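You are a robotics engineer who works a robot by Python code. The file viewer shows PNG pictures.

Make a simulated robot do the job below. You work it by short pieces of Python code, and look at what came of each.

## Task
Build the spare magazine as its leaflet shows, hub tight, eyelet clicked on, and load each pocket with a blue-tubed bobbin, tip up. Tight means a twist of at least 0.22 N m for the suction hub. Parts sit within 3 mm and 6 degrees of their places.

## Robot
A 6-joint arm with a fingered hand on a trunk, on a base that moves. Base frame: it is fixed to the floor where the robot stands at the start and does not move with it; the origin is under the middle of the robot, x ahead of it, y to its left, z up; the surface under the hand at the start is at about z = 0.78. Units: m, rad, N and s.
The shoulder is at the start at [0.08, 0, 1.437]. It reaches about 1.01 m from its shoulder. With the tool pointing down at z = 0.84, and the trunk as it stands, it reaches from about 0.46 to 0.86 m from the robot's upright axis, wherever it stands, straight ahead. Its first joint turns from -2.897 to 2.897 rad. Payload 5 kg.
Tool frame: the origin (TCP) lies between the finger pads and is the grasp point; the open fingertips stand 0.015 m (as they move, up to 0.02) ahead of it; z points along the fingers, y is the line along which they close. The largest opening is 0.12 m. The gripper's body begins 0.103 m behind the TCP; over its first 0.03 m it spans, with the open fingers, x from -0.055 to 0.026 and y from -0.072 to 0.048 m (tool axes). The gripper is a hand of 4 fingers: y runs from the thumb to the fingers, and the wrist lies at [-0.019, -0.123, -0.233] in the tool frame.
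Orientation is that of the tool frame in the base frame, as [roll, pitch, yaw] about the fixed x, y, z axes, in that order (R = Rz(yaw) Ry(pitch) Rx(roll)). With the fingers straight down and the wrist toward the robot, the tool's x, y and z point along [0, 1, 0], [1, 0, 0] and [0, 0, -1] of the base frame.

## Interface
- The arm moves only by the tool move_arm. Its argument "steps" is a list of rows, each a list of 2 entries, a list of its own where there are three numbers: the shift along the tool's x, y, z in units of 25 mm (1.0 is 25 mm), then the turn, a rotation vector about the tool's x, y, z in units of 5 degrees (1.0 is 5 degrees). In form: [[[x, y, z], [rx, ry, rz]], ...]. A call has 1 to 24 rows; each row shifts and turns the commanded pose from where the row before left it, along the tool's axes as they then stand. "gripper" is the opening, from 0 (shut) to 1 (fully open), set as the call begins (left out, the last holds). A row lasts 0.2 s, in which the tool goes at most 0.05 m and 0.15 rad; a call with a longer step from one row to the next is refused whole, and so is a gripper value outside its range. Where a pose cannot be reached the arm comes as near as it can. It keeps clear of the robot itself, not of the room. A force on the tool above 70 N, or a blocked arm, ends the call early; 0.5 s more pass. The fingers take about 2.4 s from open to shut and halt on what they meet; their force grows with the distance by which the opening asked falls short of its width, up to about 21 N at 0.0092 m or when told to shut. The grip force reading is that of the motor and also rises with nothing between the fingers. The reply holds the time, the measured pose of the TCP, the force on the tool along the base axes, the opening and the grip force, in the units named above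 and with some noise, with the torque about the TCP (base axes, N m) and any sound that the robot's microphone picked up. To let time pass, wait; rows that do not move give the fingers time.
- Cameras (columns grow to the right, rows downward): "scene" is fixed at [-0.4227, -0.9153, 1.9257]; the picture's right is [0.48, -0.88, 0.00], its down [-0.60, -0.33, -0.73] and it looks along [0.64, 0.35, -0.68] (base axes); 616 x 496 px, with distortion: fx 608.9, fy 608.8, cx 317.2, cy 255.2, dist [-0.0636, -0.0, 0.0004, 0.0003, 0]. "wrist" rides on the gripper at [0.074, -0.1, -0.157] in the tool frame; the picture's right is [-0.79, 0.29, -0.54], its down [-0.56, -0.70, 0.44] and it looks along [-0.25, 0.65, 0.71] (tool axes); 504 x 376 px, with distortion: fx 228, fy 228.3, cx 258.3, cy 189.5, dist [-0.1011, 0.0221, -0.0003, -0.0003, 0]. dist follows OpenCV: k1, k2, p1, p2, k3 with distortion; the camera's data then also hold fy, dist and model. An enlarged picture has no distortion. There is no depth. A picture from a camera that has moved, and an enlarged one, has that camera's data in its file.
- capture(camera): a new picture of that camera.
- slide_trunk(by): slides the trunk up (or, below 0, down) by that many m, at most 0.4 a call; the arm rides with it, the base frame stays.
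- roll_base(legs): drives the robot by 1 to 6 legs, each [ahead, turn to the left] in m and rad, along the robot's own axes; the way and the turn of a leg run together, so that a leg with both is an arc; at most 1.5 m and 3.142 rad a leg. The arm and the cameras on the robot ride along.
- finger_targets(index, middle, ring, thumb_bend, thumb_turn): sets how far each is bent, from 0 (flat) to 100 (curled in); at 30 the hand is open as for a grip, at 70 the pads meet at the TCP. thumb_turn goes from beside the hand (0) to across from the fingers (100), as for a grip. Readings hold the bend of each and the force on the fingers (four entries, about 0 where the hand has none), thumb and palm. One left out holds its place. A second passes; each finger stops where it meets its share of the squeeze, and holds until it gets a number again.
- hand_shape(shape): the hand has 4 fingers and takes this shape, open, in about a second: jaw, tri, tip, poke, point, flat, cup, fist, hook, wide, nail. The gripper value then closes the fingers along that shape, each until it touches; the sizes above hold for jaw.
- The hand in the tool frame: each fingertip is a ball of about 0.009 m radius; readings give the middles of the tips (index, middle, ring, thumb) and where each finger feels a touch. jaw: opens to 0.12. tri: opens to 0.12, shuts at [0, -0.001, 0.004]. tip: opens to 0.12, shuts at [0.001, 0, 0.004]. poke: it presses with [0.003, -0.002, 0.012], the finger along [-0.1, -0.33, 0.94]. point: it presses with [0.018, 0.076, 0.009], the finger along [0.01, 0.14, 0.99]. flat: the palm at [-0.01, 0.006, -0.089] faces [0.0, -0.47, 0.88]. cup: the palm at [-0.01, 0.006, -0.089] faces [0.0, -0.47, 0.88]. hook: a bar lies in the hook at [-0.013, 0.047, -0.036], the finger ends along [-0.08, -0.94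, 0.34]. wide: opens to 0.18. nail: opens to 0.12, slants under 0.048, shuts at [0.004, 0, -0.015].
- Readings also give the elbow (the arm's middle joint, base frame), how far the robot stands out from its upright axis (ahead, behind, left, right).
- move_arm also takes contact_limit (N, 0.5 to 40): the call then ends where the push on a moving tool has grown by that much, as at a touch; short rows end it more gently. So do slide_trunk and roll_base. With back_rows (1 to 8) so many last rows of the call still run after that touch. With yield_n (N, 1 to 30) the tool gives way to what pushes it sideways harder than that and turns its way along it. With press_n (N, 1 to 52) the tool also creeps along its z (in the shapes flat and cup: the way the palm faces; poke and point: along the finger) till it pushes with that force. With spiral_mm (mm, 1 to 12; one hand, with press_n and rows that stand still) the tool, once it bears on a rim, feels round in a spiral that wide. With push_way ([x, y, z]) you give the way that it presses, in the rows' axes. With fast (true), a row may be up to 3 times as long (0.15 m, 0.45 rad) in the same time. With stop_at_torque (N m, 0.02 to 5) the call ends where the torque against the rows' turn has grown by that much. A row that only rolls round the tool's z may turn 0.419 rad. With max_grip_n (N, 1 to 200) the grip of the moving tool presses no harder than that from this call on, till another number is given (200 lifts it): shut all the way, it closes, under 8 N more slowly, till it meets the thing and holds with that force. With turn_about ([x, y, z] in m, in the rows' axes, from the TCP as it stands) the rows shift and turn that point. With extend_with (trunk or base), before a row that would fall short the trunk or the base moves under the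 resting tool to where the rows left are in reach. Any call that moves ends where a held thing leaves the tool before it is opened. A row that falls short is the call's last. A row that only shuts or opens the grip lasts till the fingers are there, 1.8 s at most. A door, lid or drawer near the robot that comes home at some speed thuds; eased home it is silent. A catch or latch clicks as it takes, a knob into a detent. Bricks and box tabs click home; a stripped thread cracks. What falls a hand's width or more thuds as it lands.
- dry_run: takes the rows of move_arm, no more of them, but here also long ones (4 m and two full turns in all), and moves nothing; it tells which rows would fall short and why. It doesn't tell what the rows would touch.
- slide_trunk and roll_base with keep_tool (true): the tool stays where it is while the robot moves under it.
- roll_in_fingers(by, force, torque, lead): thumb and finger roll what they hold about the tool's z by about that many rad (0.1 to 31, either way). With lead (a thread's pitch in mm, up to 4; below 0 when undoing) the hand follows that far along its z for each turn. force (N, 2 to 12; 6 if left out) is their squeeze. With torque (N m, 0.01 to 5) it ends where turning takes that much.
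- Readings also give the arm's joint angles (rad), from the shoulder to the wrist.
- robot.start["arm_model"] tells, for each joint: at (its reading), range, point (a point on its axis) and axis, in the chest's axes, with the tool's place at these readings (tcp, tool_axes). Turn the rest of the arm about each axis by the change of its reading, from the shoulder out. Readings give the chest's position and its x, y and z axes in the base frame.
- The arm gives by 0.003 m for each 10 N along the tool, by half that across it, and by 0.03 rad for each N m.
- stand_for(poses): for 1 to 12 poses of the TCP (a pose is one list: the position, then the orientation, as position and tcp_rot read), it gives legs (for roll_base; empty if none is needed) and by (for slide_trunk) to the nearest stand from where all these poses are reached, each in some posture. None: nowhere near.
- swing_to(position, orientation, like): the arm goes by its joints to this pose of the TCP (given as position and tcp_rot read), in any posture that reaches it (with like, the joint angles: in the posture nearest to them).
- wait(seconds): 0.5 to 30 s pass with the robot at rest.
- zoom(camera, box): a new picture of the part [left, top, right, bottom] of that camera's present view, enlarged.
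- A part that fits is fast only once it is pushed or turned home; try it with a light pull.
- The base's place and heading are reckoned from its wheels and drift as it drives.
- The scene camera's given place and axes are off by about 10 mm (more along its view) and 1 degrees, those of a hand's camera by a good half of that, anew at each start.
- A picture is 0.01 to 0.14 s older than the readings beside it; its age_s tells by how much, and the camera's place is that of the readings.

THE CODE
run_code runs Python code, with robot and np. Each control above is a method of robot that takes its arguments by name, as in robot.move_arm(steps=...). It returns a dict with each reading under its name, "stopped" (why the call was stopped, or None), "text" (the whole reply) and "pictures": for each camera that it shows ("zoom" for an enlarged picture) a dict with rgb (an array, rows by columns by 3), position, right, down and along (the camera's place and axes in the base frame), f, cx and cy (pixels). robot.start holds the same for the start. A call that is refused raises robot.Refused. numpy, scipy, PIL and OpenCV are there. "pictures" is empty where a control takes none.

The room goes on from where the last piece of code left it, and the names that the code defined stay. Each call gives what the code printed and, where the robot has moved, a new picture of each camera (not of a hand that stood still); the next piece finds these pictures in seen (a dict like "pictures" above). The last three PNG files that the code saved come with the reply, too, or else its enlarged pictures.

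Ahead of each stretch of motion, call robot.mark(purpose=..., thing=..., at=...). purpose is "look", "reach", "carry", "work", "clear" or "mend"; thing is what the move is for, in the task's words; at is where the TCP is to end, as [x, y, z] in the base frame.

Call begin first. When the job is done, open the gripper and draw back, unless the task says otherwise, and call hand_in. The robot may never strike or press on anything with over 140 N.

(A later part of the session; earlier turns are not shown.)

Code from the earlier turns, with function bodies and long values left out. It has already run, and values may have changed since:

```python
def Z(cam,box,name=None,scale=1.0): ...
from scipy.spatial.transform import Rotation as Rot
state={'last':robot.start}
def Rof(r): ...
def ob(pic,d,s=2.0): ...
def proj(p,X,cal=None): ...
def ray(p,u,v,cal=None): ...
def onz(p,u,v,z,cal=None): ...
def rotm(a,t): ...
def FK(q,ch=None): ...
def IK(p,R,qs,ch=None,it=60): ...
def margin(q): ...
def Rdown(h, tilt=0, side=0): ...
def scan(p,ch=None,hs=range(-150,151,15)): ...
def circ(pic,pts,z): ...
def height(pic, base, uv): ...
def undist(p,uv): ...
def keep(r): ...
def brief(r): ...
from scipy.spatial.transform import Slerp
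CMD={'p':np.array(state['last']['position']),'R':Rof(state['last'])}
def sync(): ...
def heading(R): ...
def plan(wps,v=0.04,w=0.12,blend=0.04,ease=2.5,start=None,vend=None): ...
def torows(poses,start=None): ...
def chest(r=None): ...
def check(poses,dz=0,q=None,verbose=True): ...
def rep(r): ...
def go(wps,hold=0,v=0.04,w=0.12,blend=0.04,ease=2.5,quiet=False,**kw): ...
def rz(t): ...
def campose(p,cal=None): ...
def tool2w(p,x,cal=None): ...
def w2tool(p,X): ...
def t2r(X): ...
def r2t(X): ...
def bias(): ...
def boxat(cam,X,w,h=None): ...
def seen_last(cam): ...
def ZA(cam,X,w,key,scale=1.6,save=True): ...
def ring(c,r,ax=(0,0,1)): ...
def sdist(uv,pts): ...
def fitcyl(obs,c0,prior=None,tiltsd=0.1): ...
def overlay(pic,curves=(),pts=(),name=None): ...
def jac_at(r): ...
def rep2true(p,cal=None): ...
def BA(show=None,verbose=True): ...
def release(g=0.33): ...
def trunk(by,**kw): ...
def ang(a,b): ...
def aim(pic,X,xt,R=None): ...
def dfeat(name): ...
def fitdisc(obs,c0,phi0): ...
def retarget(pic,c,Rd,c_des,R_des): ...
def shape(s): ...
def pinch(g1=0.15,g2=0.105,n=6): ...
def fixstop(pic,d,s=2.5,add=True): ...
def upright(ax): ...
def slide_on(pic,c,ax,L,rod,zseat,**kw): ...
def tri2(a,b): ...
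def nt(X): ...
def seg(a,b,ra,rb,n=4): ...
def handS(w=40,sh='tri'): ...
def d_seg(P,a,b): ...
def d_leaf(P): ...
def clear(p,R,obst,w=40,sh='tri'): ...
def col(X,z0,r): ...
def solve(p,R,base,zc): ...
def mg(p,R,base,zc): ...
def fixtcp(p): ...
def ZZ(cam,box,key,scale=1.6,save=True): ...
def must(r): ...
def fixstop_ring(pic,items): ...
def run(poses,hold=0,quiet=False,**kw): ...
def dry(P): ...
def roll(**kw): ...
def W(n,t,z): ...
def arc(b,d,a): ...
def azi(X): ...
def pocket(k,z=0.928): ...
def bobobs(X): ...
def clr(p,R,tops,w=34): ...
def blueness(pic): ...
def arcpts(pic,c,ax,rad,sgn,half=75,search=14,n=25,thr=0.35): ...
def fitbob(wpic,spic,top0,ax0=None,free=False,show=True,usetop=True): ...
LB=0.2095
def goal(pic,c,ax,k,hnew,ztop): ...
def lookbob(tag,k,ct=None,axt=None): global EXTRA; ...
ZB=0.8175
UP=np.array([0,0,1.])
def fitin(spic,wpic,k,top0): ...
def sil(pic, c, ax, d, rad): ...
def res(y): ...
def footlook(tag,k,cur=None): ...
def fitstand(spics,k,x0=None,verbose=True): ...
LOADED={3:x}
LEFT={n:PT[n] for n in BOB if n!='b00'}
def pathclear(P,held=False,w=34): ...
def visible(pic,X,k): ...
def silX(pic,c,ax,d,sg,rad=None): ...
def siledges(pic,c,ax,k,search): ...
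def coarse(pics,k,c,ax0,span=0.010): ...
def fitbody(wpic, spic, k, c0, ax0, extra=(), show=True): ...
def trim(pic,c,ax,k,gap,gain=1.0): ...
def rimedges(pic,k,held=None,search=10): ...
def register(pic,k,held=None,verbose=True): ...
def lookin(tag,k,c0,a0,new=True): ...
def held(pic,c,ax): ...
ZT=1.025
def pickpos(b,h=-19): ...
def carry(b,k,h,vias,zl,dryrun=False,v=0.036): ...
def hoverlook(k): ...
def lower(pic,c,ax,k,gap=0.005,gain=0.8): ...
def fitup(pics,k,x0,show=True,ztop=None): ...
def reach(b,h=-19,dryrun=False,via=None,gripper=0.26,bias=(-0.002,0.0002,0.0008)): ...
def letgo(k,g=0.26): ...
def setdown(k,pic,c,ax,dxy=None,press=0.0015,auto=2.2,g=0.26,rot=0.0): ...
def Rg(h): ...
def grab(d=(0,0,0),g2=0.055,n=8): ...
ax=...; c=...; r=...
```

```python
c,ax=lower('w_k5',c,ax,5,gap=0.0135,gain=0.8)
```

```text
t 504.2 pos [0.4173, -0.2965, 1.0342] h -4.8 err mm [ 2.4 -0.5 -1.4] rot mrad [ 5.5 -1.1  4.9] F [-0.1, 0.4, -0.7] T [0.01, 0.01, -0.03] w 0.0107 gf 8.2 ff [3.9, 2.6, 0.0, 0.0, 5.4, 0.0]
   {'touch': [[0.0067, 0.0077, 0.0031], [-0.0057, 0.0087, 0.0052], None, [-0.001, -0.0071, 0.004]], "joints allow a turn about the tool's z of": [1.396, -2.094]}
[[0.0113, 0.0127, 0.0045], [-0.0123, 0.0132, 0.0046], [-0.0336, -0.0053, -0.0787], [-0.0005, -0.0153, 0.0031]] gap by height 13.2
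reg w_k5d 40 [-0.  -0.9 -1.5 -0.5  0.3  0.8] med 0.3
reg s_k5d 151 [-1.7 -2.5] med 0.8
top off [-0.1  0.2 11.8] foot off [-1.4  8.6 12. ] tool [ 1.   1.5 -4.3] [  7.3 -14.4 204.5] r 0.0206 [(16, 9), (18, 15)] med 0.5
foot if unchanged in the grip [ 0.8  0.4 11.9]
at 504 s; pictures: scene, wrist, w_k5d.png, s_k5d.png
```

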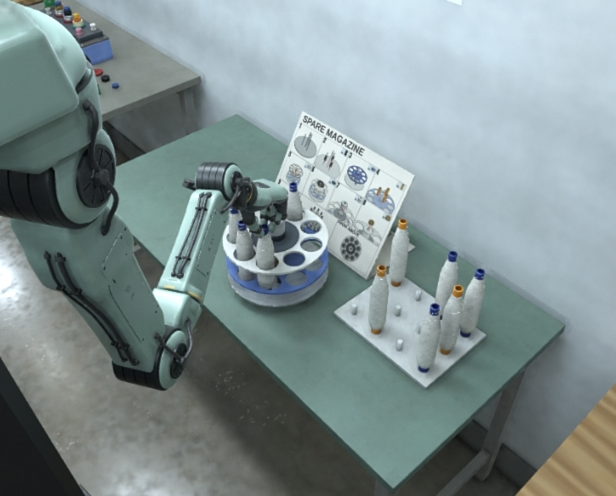

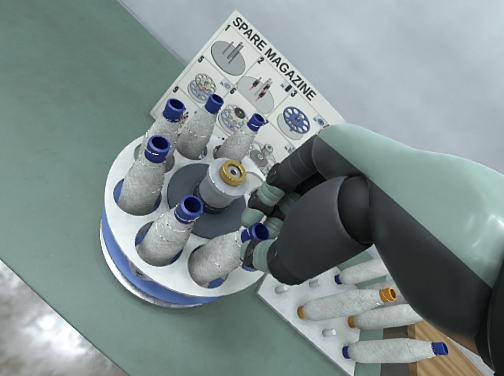

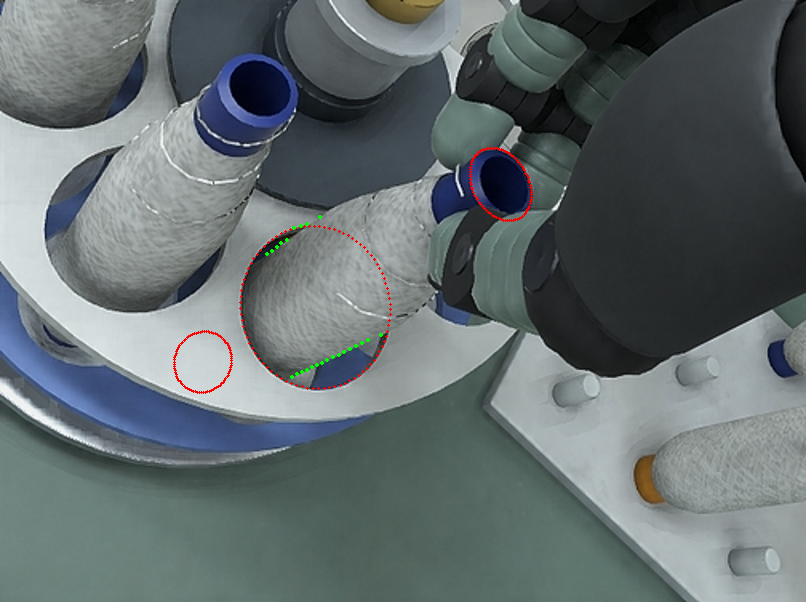

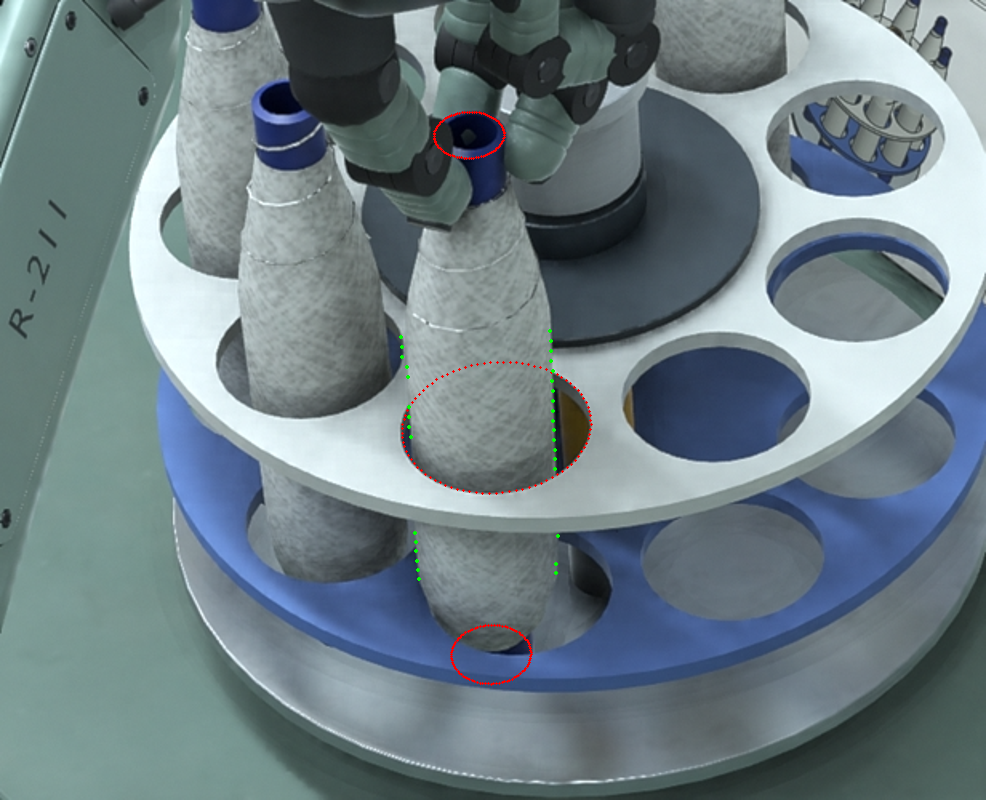

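```python
def lower2(pic,c,ax,k,gap=0.004,gain=0.88):
    a=UP+(ax-UP)*gain; a/=np.linalg.norm(a); Rd=upright(a)
    p1,R1=retarget(pic,c,Rd.T,pocket(k,ZT+gap),np.eye(3)); p=CMD['p'].copy(); H=held(pic,c,ax)
    r=go([(np.r_[p1[:2],p[2]-0.001],R1),(p1,R1)],v=0.003,w=0.013,blend=0.0015,ease=1,hold=2); print(r['fingertips'],'gap by height %.1f'%((r['position'][2]-state['zp']-0.0247)*1e3))
    c,ax=lookin('k%dd'%k,k,H,None)
    c0,a0=H('w_k%dd'%k); print('foot if unchanged in the grip',np.round((c0-a0*LB-pocket(k,ZB))*1e3,1))
    return c,ax
c,ax=lower2('w_k5d',c,ax,5)
```

```text
t 506.0 pos [0.4172, -0.2973, 1.0246] h -4.7 err mm [ 2.2 -1.  -1.2] rot mrad [3.7 5.2 3.8] F [0.1, 0.0, -0.6] T [0.02, -0.02, -0.01] w 0.0115 gf 8.1 ff [4.1, 3.2, 0.0, 0.0, 6.1, 0.0]
   {'mean force': [-0.29, 0.06, -1.07], 'touch': [[0.0063, 0.0081, 0.0035], [-0.0066, 0.0078, 0.004], None, [-0.001, -0.0062, 0.0038]], "joints allow a turn about the tool's z of": [1.396, -2.094]}
[[0.0113, 0.0127, 0.0045], [-0.0123, 0.0132, 0.0046], [-0.0336, -0.0053, -0.0787], [-0.0005, -0.0153, 0.0031]] gap by height 3.6
reg w_k5d 38 [ 0.7 -0.9 -1.7 -0.6  0.2  2.5] med 0.4
reg s_k5d 149 [-1.6 -2.5] med 0.7
top off [-0.5 -0.   1.6] foot off [1.8 1.6 1.6] tool [ 0.9  1.2 -4.5] [  8.4 -11.3 204.5] r 0.0206 [(12, 13), (17, 16)] med 0.4
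foot if unchanged in the grip [-1.5  0.7  1.5]
at 506 s; pictures: scene, wrist, w_k5d.png, s_k5d.png
```

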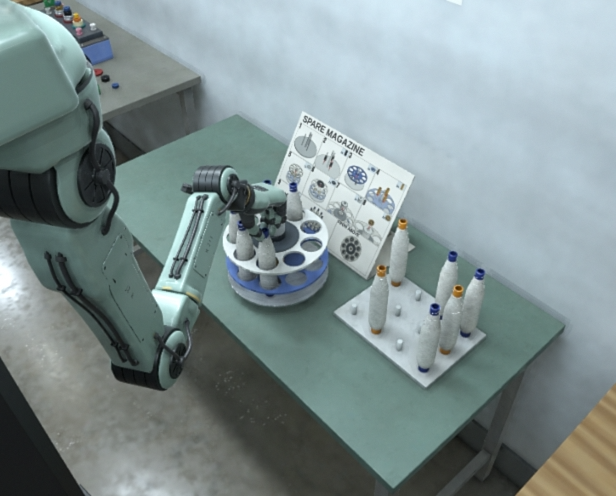

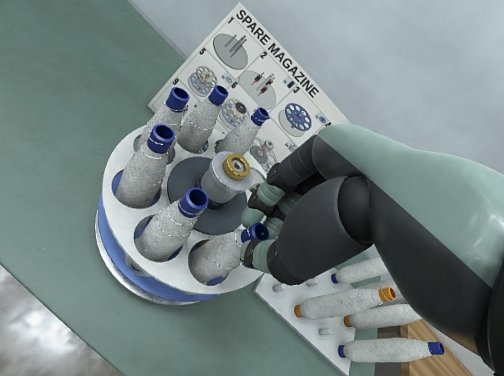

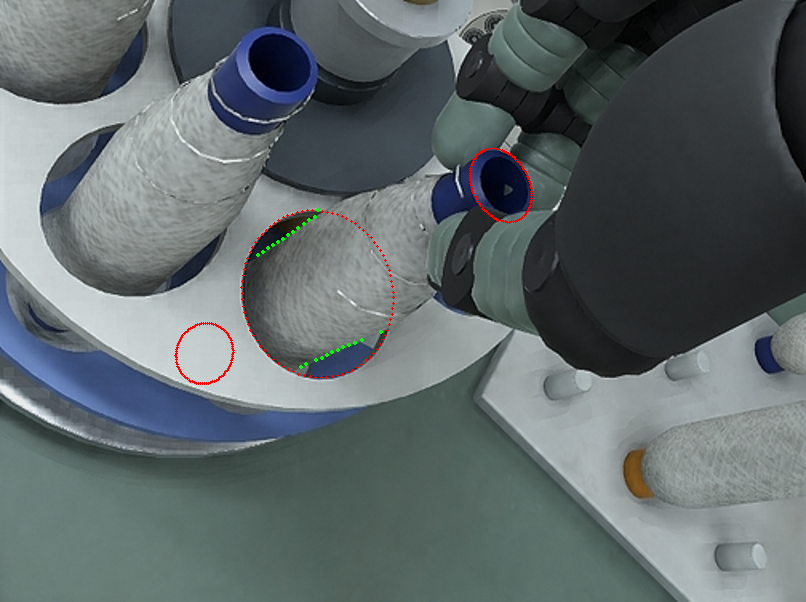

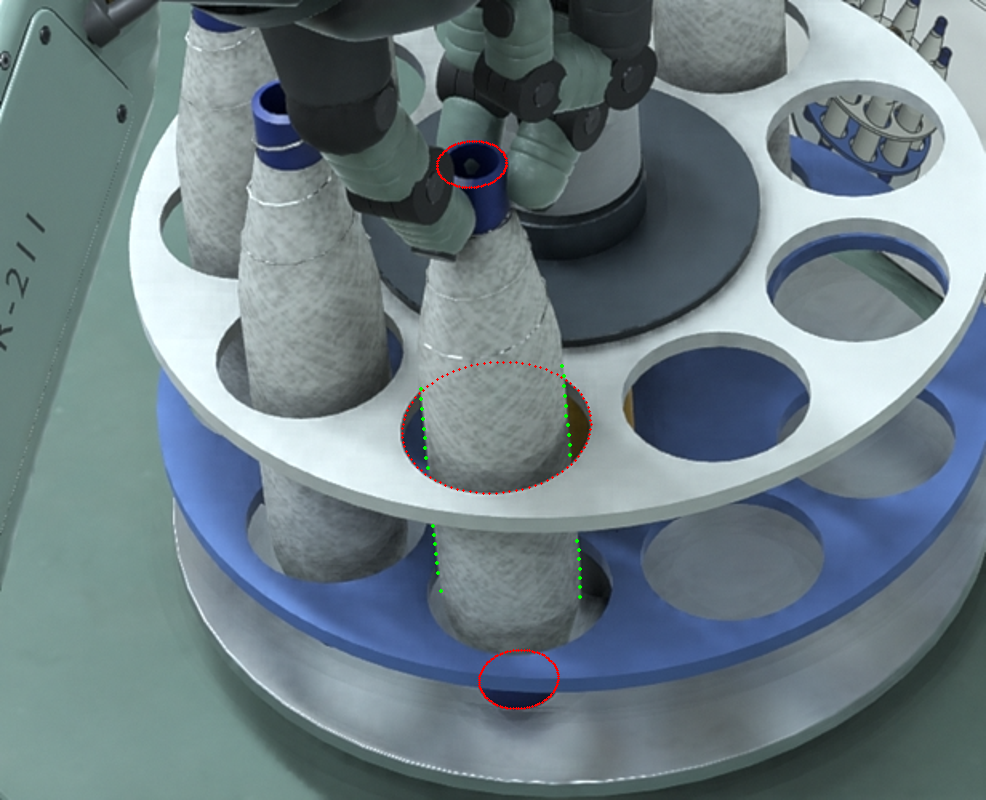

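```python
c,ax=setdown(5,'w_k5d',c,ax,dxy=(-0.0012,-0.0014))
```

```text
t 507.3 pos [0.4141, -0.2969, 1.0216] h -4.6 err mm [0.3 0.8 0.9] rot mrad [3.7 5.2 4.8] F [0.4, 1.1, 1.2] T [0.01, -0.02, 0.0] w 0.0113 gf 7.5 ff [4.3, 4.0, 0.0, 0.0, 6.7, 0.1]
   {'mean force': [0.19, 0.18, 1.7], 'touch': [[0.0065, 0.0082, 0.0046], [-0.0052, 0.008, 0.0055], None, [-0.001, -0.0066, 0.0048]], "joints allow a turn about the tool's z of": [1.396, -2.094]}
[[0.0113, 0.0127, 0.0045], [-0.0118, 0.0137, 0.0042], [-0.0336, -0.0053, -0.0787], [-0.0005, -0.0153, 0.0031]]
reg w_k5d 41 [ 0.  -0.9 -1.9 -0.6  0.4  2.1] med 0.3
reg s_k5d 146 [-1.7 -2.5] med 0.7
top off [-2.1 -1.5 -1.4] foot off [ 0.4 -0.4 -1.4] tool [ 0.9  1.2 -4.7] [  7.9 -11.3 204.3] r 0.0206 [(11, 14), (18, 17)] med 0.4
t 508.8 pos [0.4144, -0.2983, 1.0204] h -4.6 err mm [ 0.6 -0.6 -0.3] rot mrad [3.7 5.2 4.8] F [1.3, -0.7, 0.6] T [0.01, 0.0, 0.04] w 0.0331 gf 0.0 ff [0.0, 0.1, 0.1, 0.0, 0.0, 0.1]
   {'mean force': [0.19, 0.03, 1.04], "joints allow a turn about the tool's z of": [1.396, -2.094]}
k 5 upright: off [ 0.6 -0.4] |0.7| top z 1.0252 [(12, 14), (18, 17)] [25, 25] med 0.5
at 509 s; pictures: scene, wrist, s_k5d.png, w_k5e.png, s_k5e.png
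```

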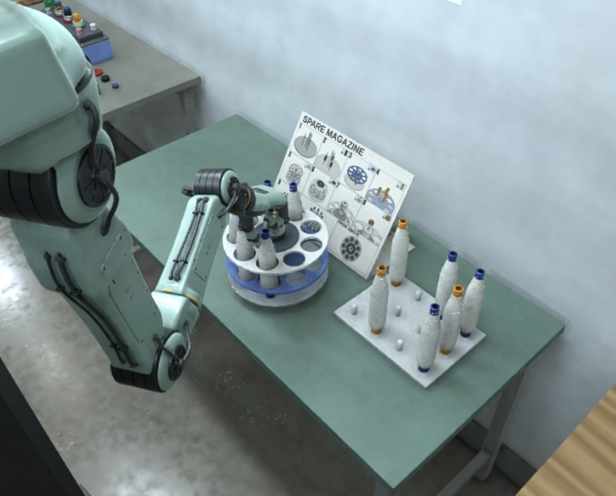

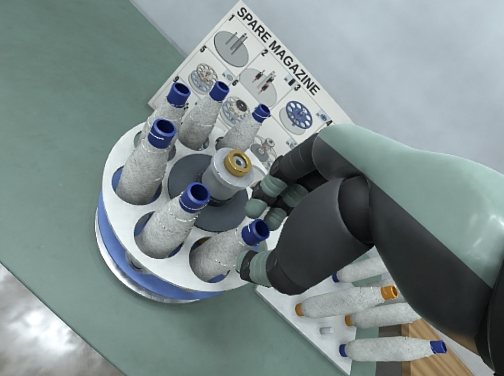

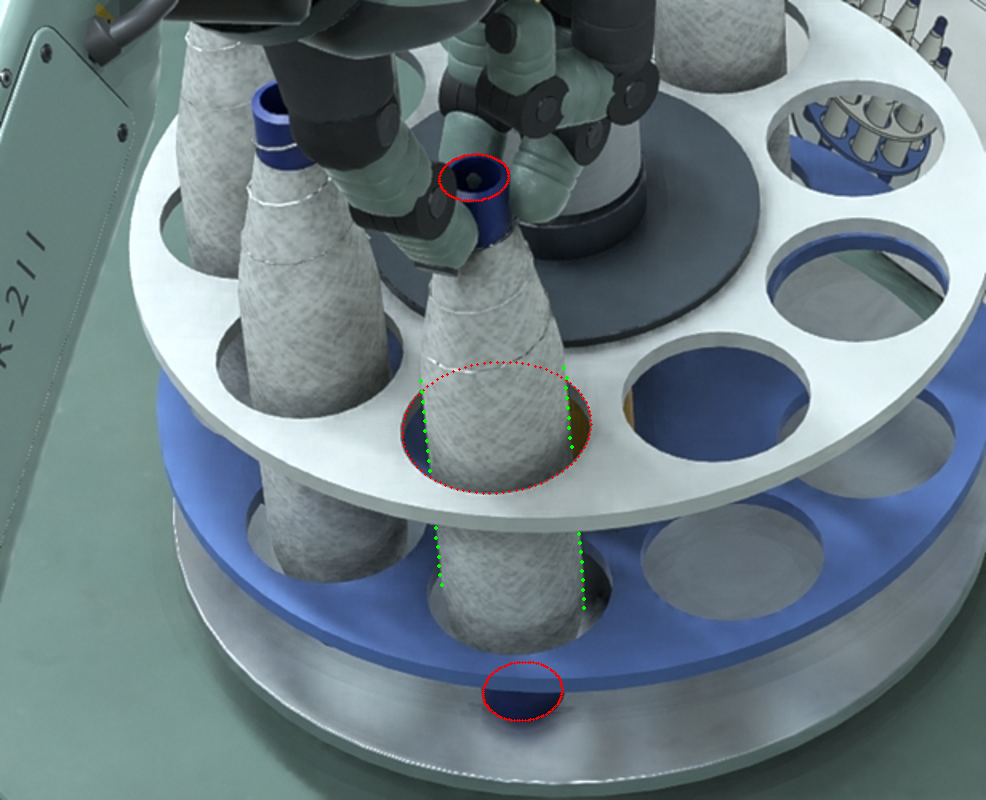

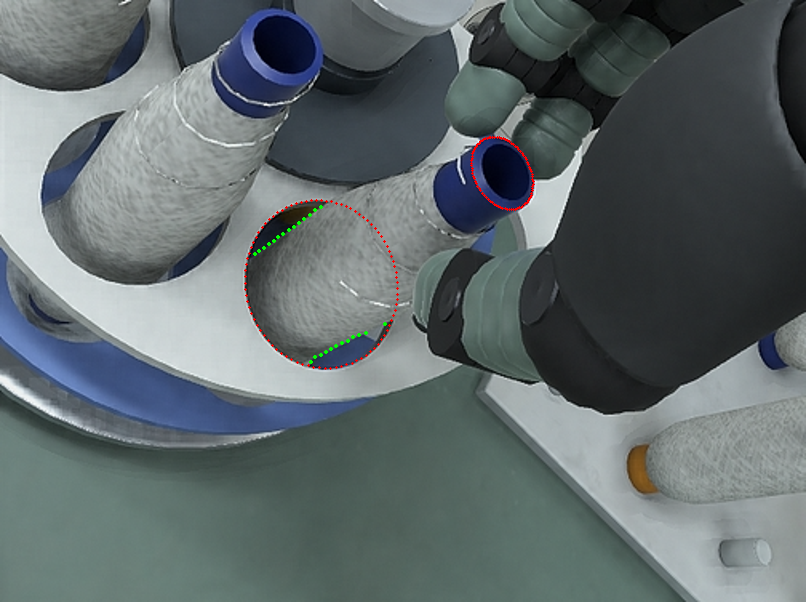

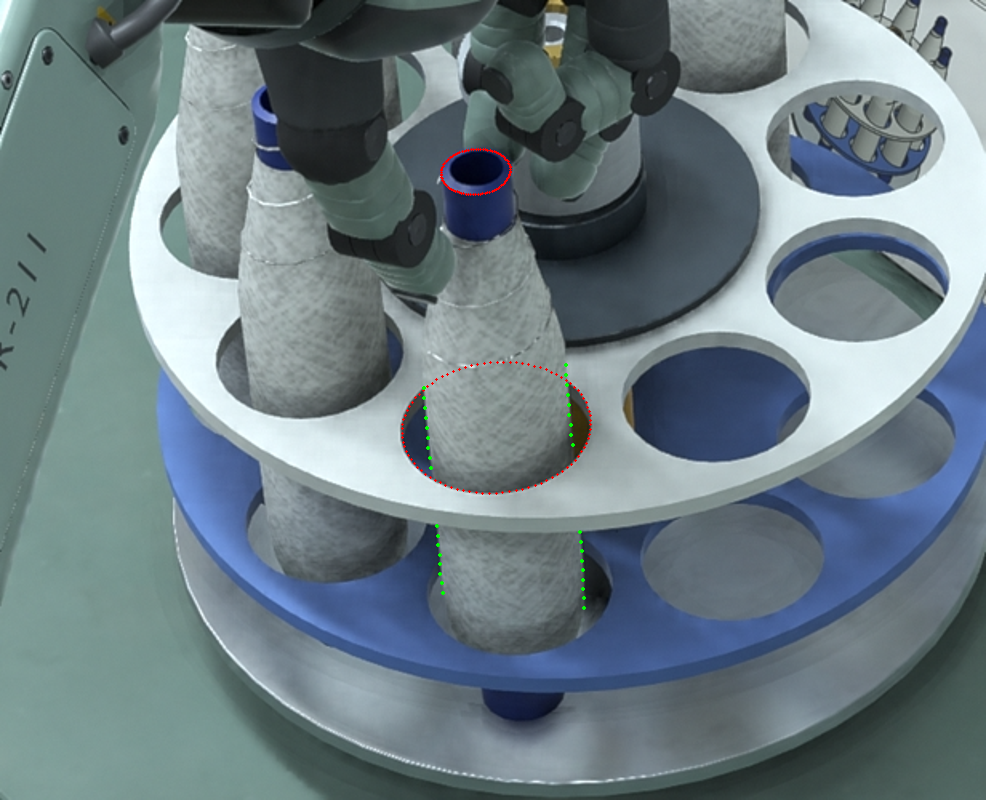

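```python
def Rg(h): return Rdown(h,-3.6,-1.3)
r=reach('b22',h=-19,bias=(-0.002,0.0009,0.0))
if not r['stopped']:
    b_=LEFT['b22']; P=carry('b22',6,-3,[(0.53,-0.53,1.175)],1.17,dryrun=True); LEFT['b22']=b_
```

```text
clearance ('b22', 5)
rows 19 margin 0.56 err 0.0000 dq 0.11 elbow low [-0.0437 -0.3835  1.1538] q end [ 0.2565  0.583   0.      1.0507  0.0684 -0.9278 -0.1394]
t 513.0 pos [0.5742, -0.6893, 0.9954] h -18.7 err mm [ 2.2 -2.  -1.7] rot mrad [-4.4  0.7  4.3] F [-0.4, 0.2, -0.1] T [0.01, 0.01, 0.0] w 0.0331 gf 0.0 ff [0.0, 0.1, 0.0, 0.0, 0.1, 0.1]
   {"joints allow a turn about the tool's z of": [1.222, -0.873]}
in tool (model) [ 0.   1.9 -6.1]
in tool (seen) [ 0.5  2.1 -5.6] 25 off [-0.1  0.  -0. ]
clearance ('5', 21)
rows 20 margin 0.34 err 0.0000 dq 0.09 elbow low [ 0.0431 -0.3835  1.1764] q end [-0.2968  0.2725  0.      2.0286 -0.1233 -1.6009  0.1066]
at 513 s; pictures: scene, wrist, w_b22.png
```

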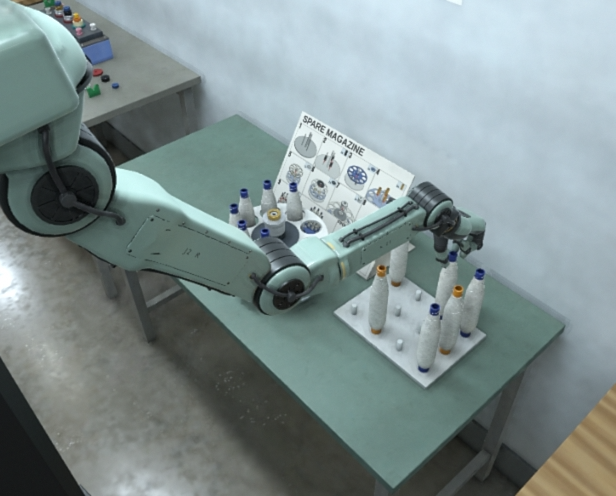

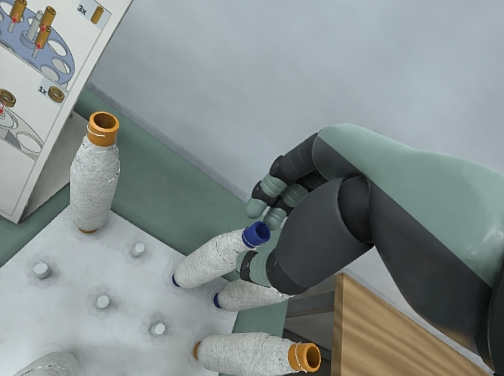

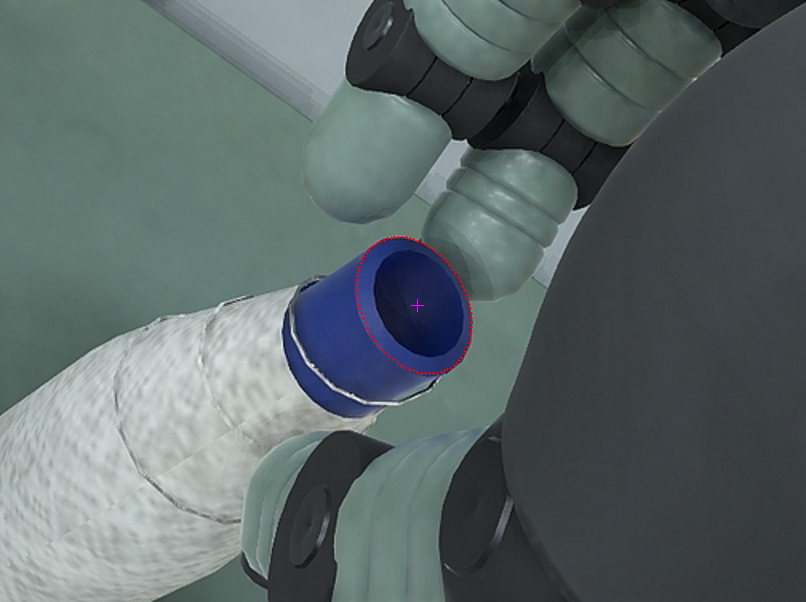

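```python
r=grab()
if r['finger forces'][4]>2.5:
    r=carry('b22',6,-3,[(0.53,-0.53,1.175)],1.17)
    c,ax=hoverlook(6)
```

```text
t 514.5 pos [0.5743, -0.6891, 0.9955] h -18.7 err mm [ 2.3 -1.8 -1.6] rot mrad [-4.4  0.7  4.3] F [-0.5, -1.1, -0.5] T [-0.03, -0.01, 0.0] w 0.0175 gf 7.6 ff [0.8, 1.3, 0.0, 0.0, 2.8, 0.0]
   {'mean force': [0.05, -0.11, -0.18], 'touch': [[0.0057, 0.01, 0.0037], [-0.0065, 0.0099, 0.0043], None, [0.0, -0.0061, 0.003]], "joints allow a turn about the tool's z of": [1.222, -0.873]}
t 515.5 pos [0.5743, -0.6891, 0.9956] h -18.7 err mm [ 2.3 -1.8 -1.5] rot mrad [-4.4  0.7  4.3] F [-0.3, 0.6, -0.4] T [-0.03, 0.01, 0.02] w 0.0158 gf 5.6 ff [0.9, 1.6, 0.0, 0.1, 3.2, 0.0]
   {'mean force': [0.0, 0.13, 0.3], 'touch': [[0.0067, 0.0094, 0.0041], [-0.0065, 0.0089, 0.004], None, [0.0006, -0.006, 0.0028]], "joints allow a turn about the tool's z of": [1.222, -0.873]}
[[0.0118, 0.0146, 0.0036], [-0.0105, 0.0144, 0.0045], [-0.0324, -0.0051, -0.0772], [0.0013, -0.0142, 0.0012]]
clearance ('5', 21)
rows 20 margin 0.34 err 0.0000 dq 0.09 elbow low [ 0.0431 -0.3834  1.1764] q end [-0.2963  0.2724  0.      2.0286 -0.123  -1.6009  0.1062]
t 519.9 pos [0.4598, -0.3467, 1.1488] h -3.0 err mm [ 1.3 -0.8 -0.3] rot mrad [1.  6.2 0.8] F [-0.9, -0.7, -0.6] T [0.04, -0.01, -0.02] w 0.013 gf 8.2 ff [2.8, 3.5, 0.0, 0.0, 5.3, 0.0]
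   {'touch': [[0.0069, 0.0098, 0.0032], [-0.0056, 0.0095, 0.0061], None, [-0.0006, -0.0059, 0.0029]], "joints allow a turn about the tool's z of": [1.222, -1.571]}
[[0.0118, 0.0146, 0.0036], [-0.0105, 0.0144, 0.0045], [-0.0329, -0.0062, -0.0786], [0.0009, -0.0138, 0.002]]
reg w_k6 94 [ 0.6  0.6 -2.  -0.2  0.4  3.4] med 0.3
reg s_k6 109 [-1.5 -2.5] med 0.6
top off [  2.2  -0.9 125.7] foot off [ -1.    0.4 125.7] tool [ 1.3  2.7 -4.7] [  6.9 -12.6 204.1] r 0.0207 [(25, 24), (16, 21)] med 0.4
at 520 s; pictures: scene, wrist, w_k6.png, s_k6.png
```

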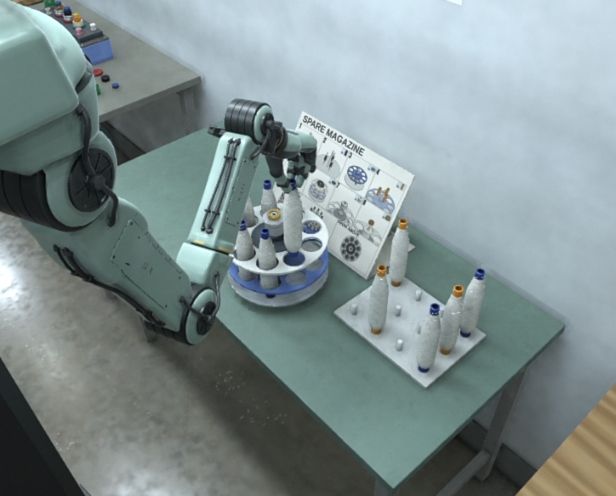

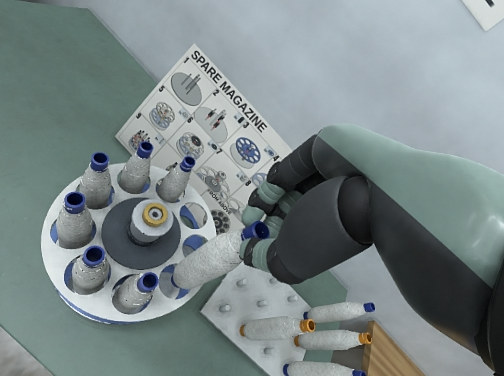

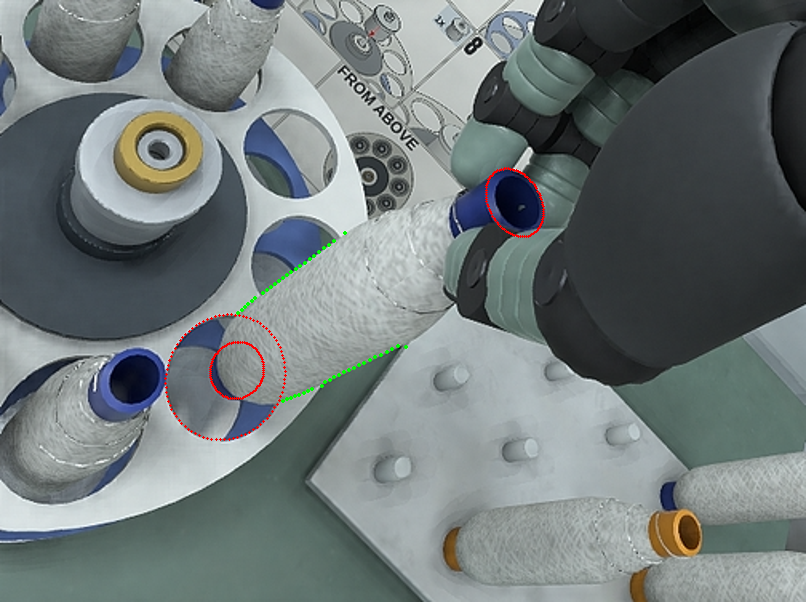

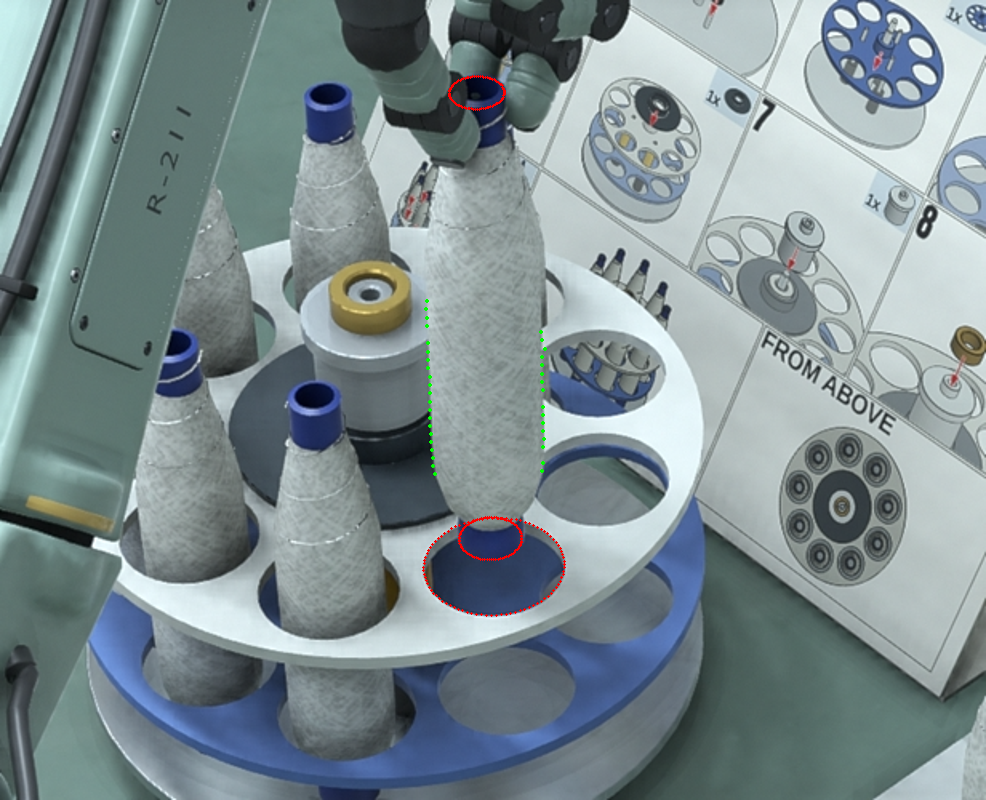

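```python
c,ax=lower('w_k6',c,ax,6,gap=0.0135,gain=0.7)
```

```text
t 522.1 pos [0.4582, -0.3447, 1.0338] h -3.0 err mm [ 0.9  0.8 -1.1] rot mrad [ 1.6  6.  -0.9] F [-0.4, -0.2, -1.1] T [0.02, 0.01, -0.01] w 0.0117 gf 7.8 ff [2.5, 2.6, 0.0, 0.1, 5.4, 0.0]
   {'touch': [[0.0067, 0.0092, 0.004], [-0.0059, 0.0089, 0.0043], None, [-0.0001, -0.005, 0.0038]], "joints allow a turn about the tool's z of": [1.745, -2.269]}
[[0.0118, 0.0146, 0.0036], [-0.0128, 0.0138, 0.0049], [-0.033, -0.0046, -0.0783], [0.0, -0.0131, 0.0024]] gap by height 13.5
reg w_k6d 48 [ 0.6  0.7 -1.2  0.2  0.4  3.3] med 0.3
reg s_k6d 97 [-1.6 -2.8] med 0.7
top off [ 1.6 -0.1 10.4] foot off [ 2.7  0.6 10.4] tool [ 1.   2.7 -4.5] [  7.2 -10.7 204.5] r 0.0207 [(17, 3), (15, 15)] med 0.3
foot if unchanged in the grip [ 0.8  0.4 10.6]
at 522 s; pictures: scene, wrist, w_k6d.png, s_k6d.png
```

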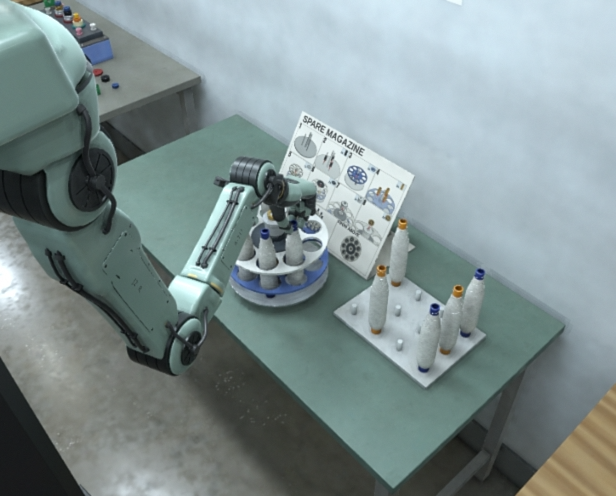

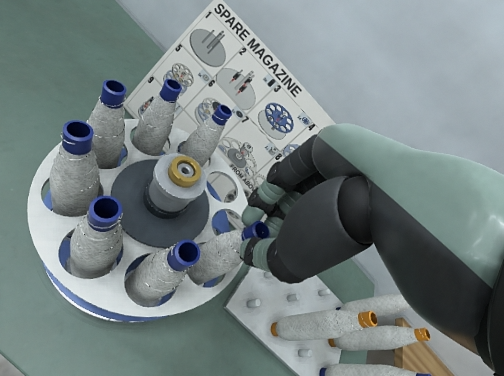

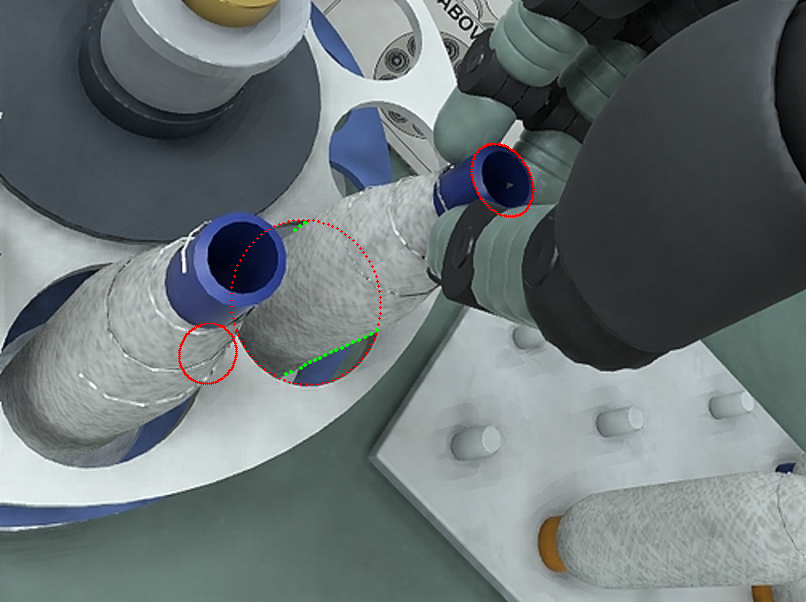

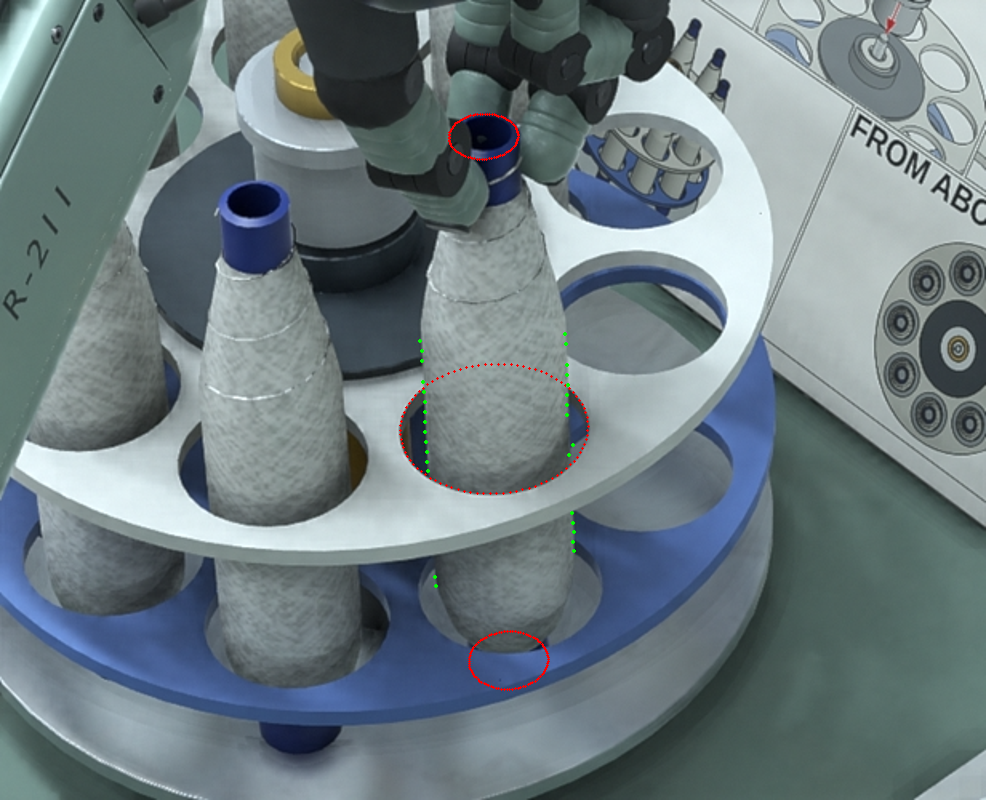

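```python
c,ax=setdown(6,'w_k6d',c,ax,dxy=(-0.0021,-0.0005))
```

```text
t 524.1 pos [0.4563, -0.3479, 1.0203] h -3.0 err mm [ 1.1 -1.9 -0.3] rot mrad [1.4 3.  0.2] F [-0.2, 0.3, 0.1] T [0.01, -0.03, -0.01] w 0.0117 gf 8.3 ff [2.7, 2.7, 0.0, 0.1, 5.6, 0.0]
   {'mean force': [0.22, -0.18, 0.22], 'touch': [[0.006, 0.0099, 0.0041], [-0.0061, 0.0084, 0.005], None, [-0.0007, -0.0065, 0.0044]], "joints allow a turn about the tool's z of": [1.745, -2.443]}
[[0.0118, 0.0146, 0.0036], [-0.0128, 0.0138, 0.0049], [-0.033, -0.0046, -0.0783], [0.0, -0.0131, 0.0024]]
reg w_k6d 45 [ 0.   0.2 -0.5 -0.   0.1  4. ] med 0.2
reg s_k6d 92 [-1.8 -2.9] med 0.7
top off [-0.6 -0.8 -1.7] foot off [ 0.3  1.1 -1.7] tool [ 1.   2.8 -4.9] [  7.9 -11.1 204. ] r 0.0207 [(9, 0), (15, 15)] med 0.3
t 525.8 pos [0.4561, -0.3468, 1.0196] h -3.0 err mm [ 0.9 -0.8 -1. ] rot mrad [1.4 3.  0.2] F [0.7, 0.3, 0.3] T [-0.02, 0.01, 0.0] w 0.032 gf 0.0 ff [0.1, 0.0, 0.0, 0.0, 0.0, 0.0]
   {'mean force': [-0.18, 0.01, 0.63], "joints allow a turn about the tool's z of": [1.745, -2.443]}
k 6 upright: off [-0.4  0.7] |0.9| top z 1.0246 [(13, 0), (14, 13)] [25, 25] med 0.7
at 526 s; pictures: scene, wrist, s_k6d.png, w_k6e.png, s_k6e.png
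```

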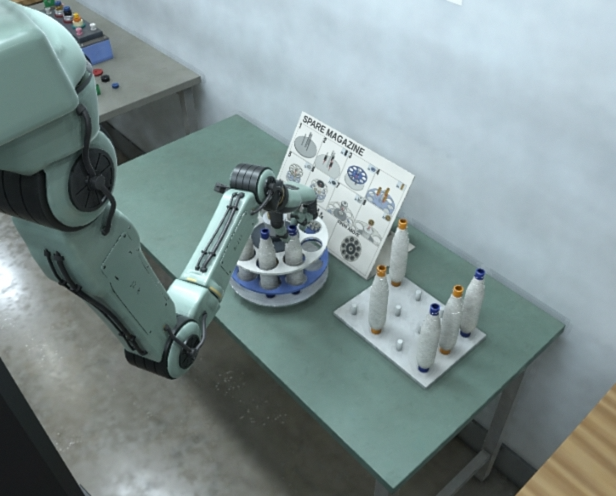

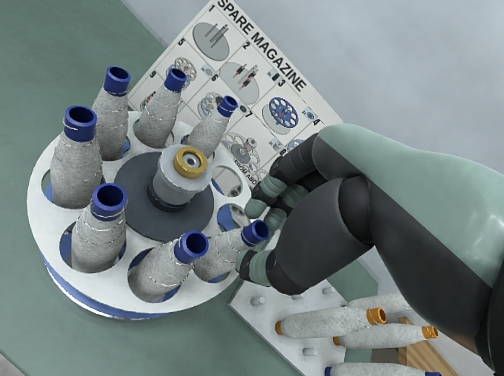

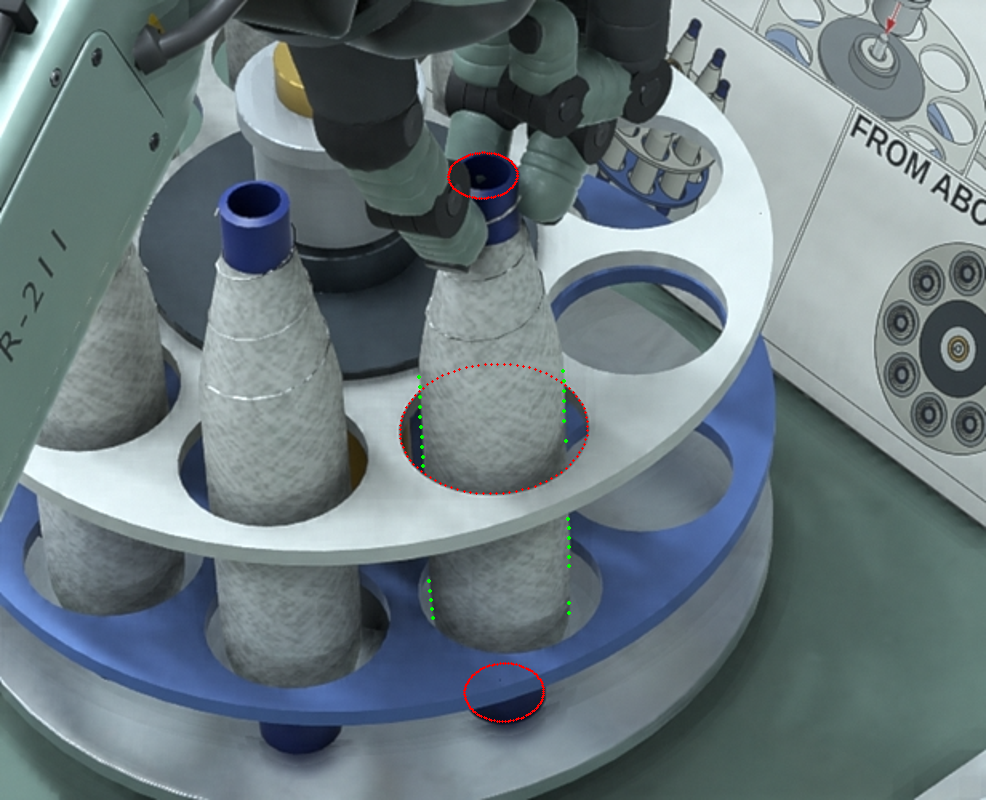

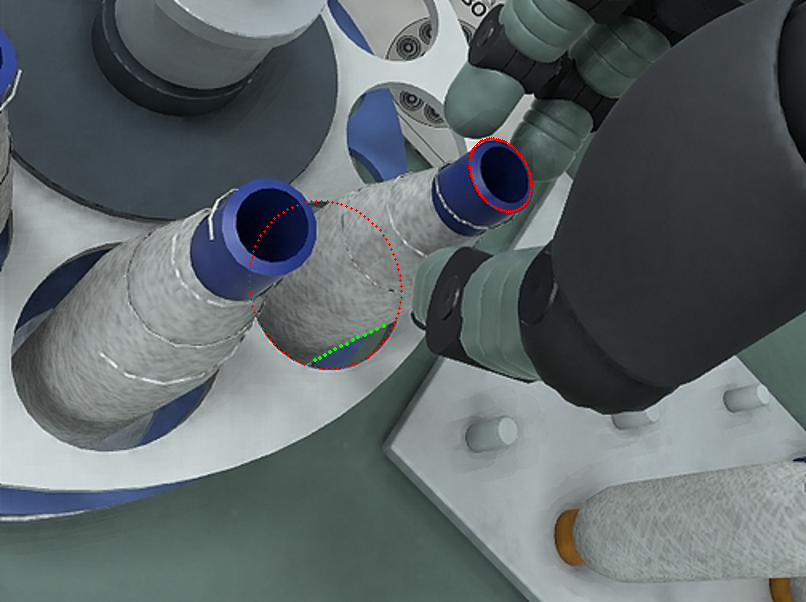

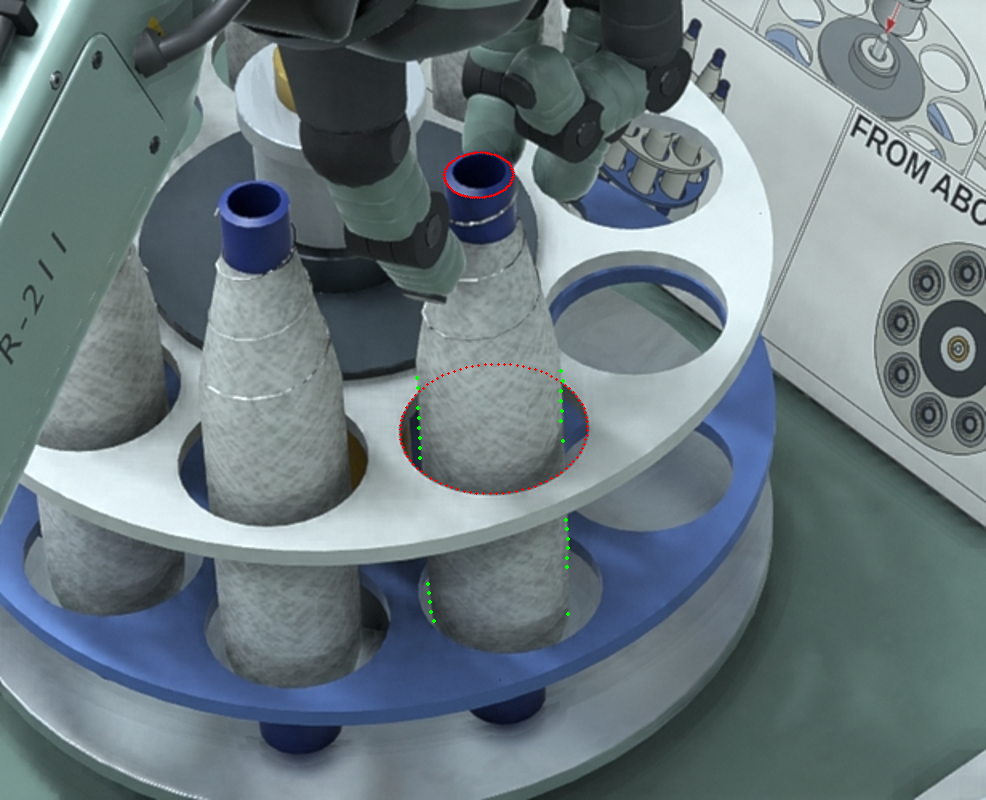

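```python
def Rg(h): return Rdown(h,-3.7,-1.6)
r=reach('b03',h=-19,bias=(-0.002,0.0009,0.0))
if not r['stopped']:
    b_=LEFT['b03']; P=carry('b03',7,10,[(0.528,-0.618,1.175)],1.17,dryrun=True); LEFT['b03']=b_
    print([(h,)+clr(pocket(7,1.019),Rg(h),LOADED,31) for h in (0,5,10,15)])
```

```text
clearance ('b03', 5)
rows 17 margin 0.60 err 0.0000 dq 0.08 elbow low [-0.0128 -0.3891  1.1593] q end [ 0.4481  0.2229  0.      1.615   0.1911 -1.1522 -0.3272]
t 529.7 pos [0.4078, -0.7094, 0.9963] h -18.8 err mm [ 1.2 -1.2 -0.7] rot mrad [ 4.6 -1.6  3.6] F [0.1, -0.7, -0.6] T [-0.02, -0.02, 0.0] w 0.032 gf 0.1 ff [0.0, 0.0, 0.1, 0.0, 0.0, 0.0]
   {"joints allow a turn about the tool's z of": [2.618, -1.92]}
in tool (model) [ 1.2  0.9 -6.7]
in tool (seen) [ 0.5 -0.  -6.3] 25 off [ 0.5 -1.6 -0.7]
clearance ('6', 21)
rows 21 margin 0.41 err 0.0000 dq 0.09 elbow low [ 0.0005 -0.4756  1.1698] q end [-0.1982  0.4076  0.      1.8117  0.0843 -1.5129 -0.1456]
[(0, 6, 9), (5, 6, 11), (10, 6, 13), (15, 6, 15)]
at 530 s; pictures: scene, wrist, w_b03.png
```

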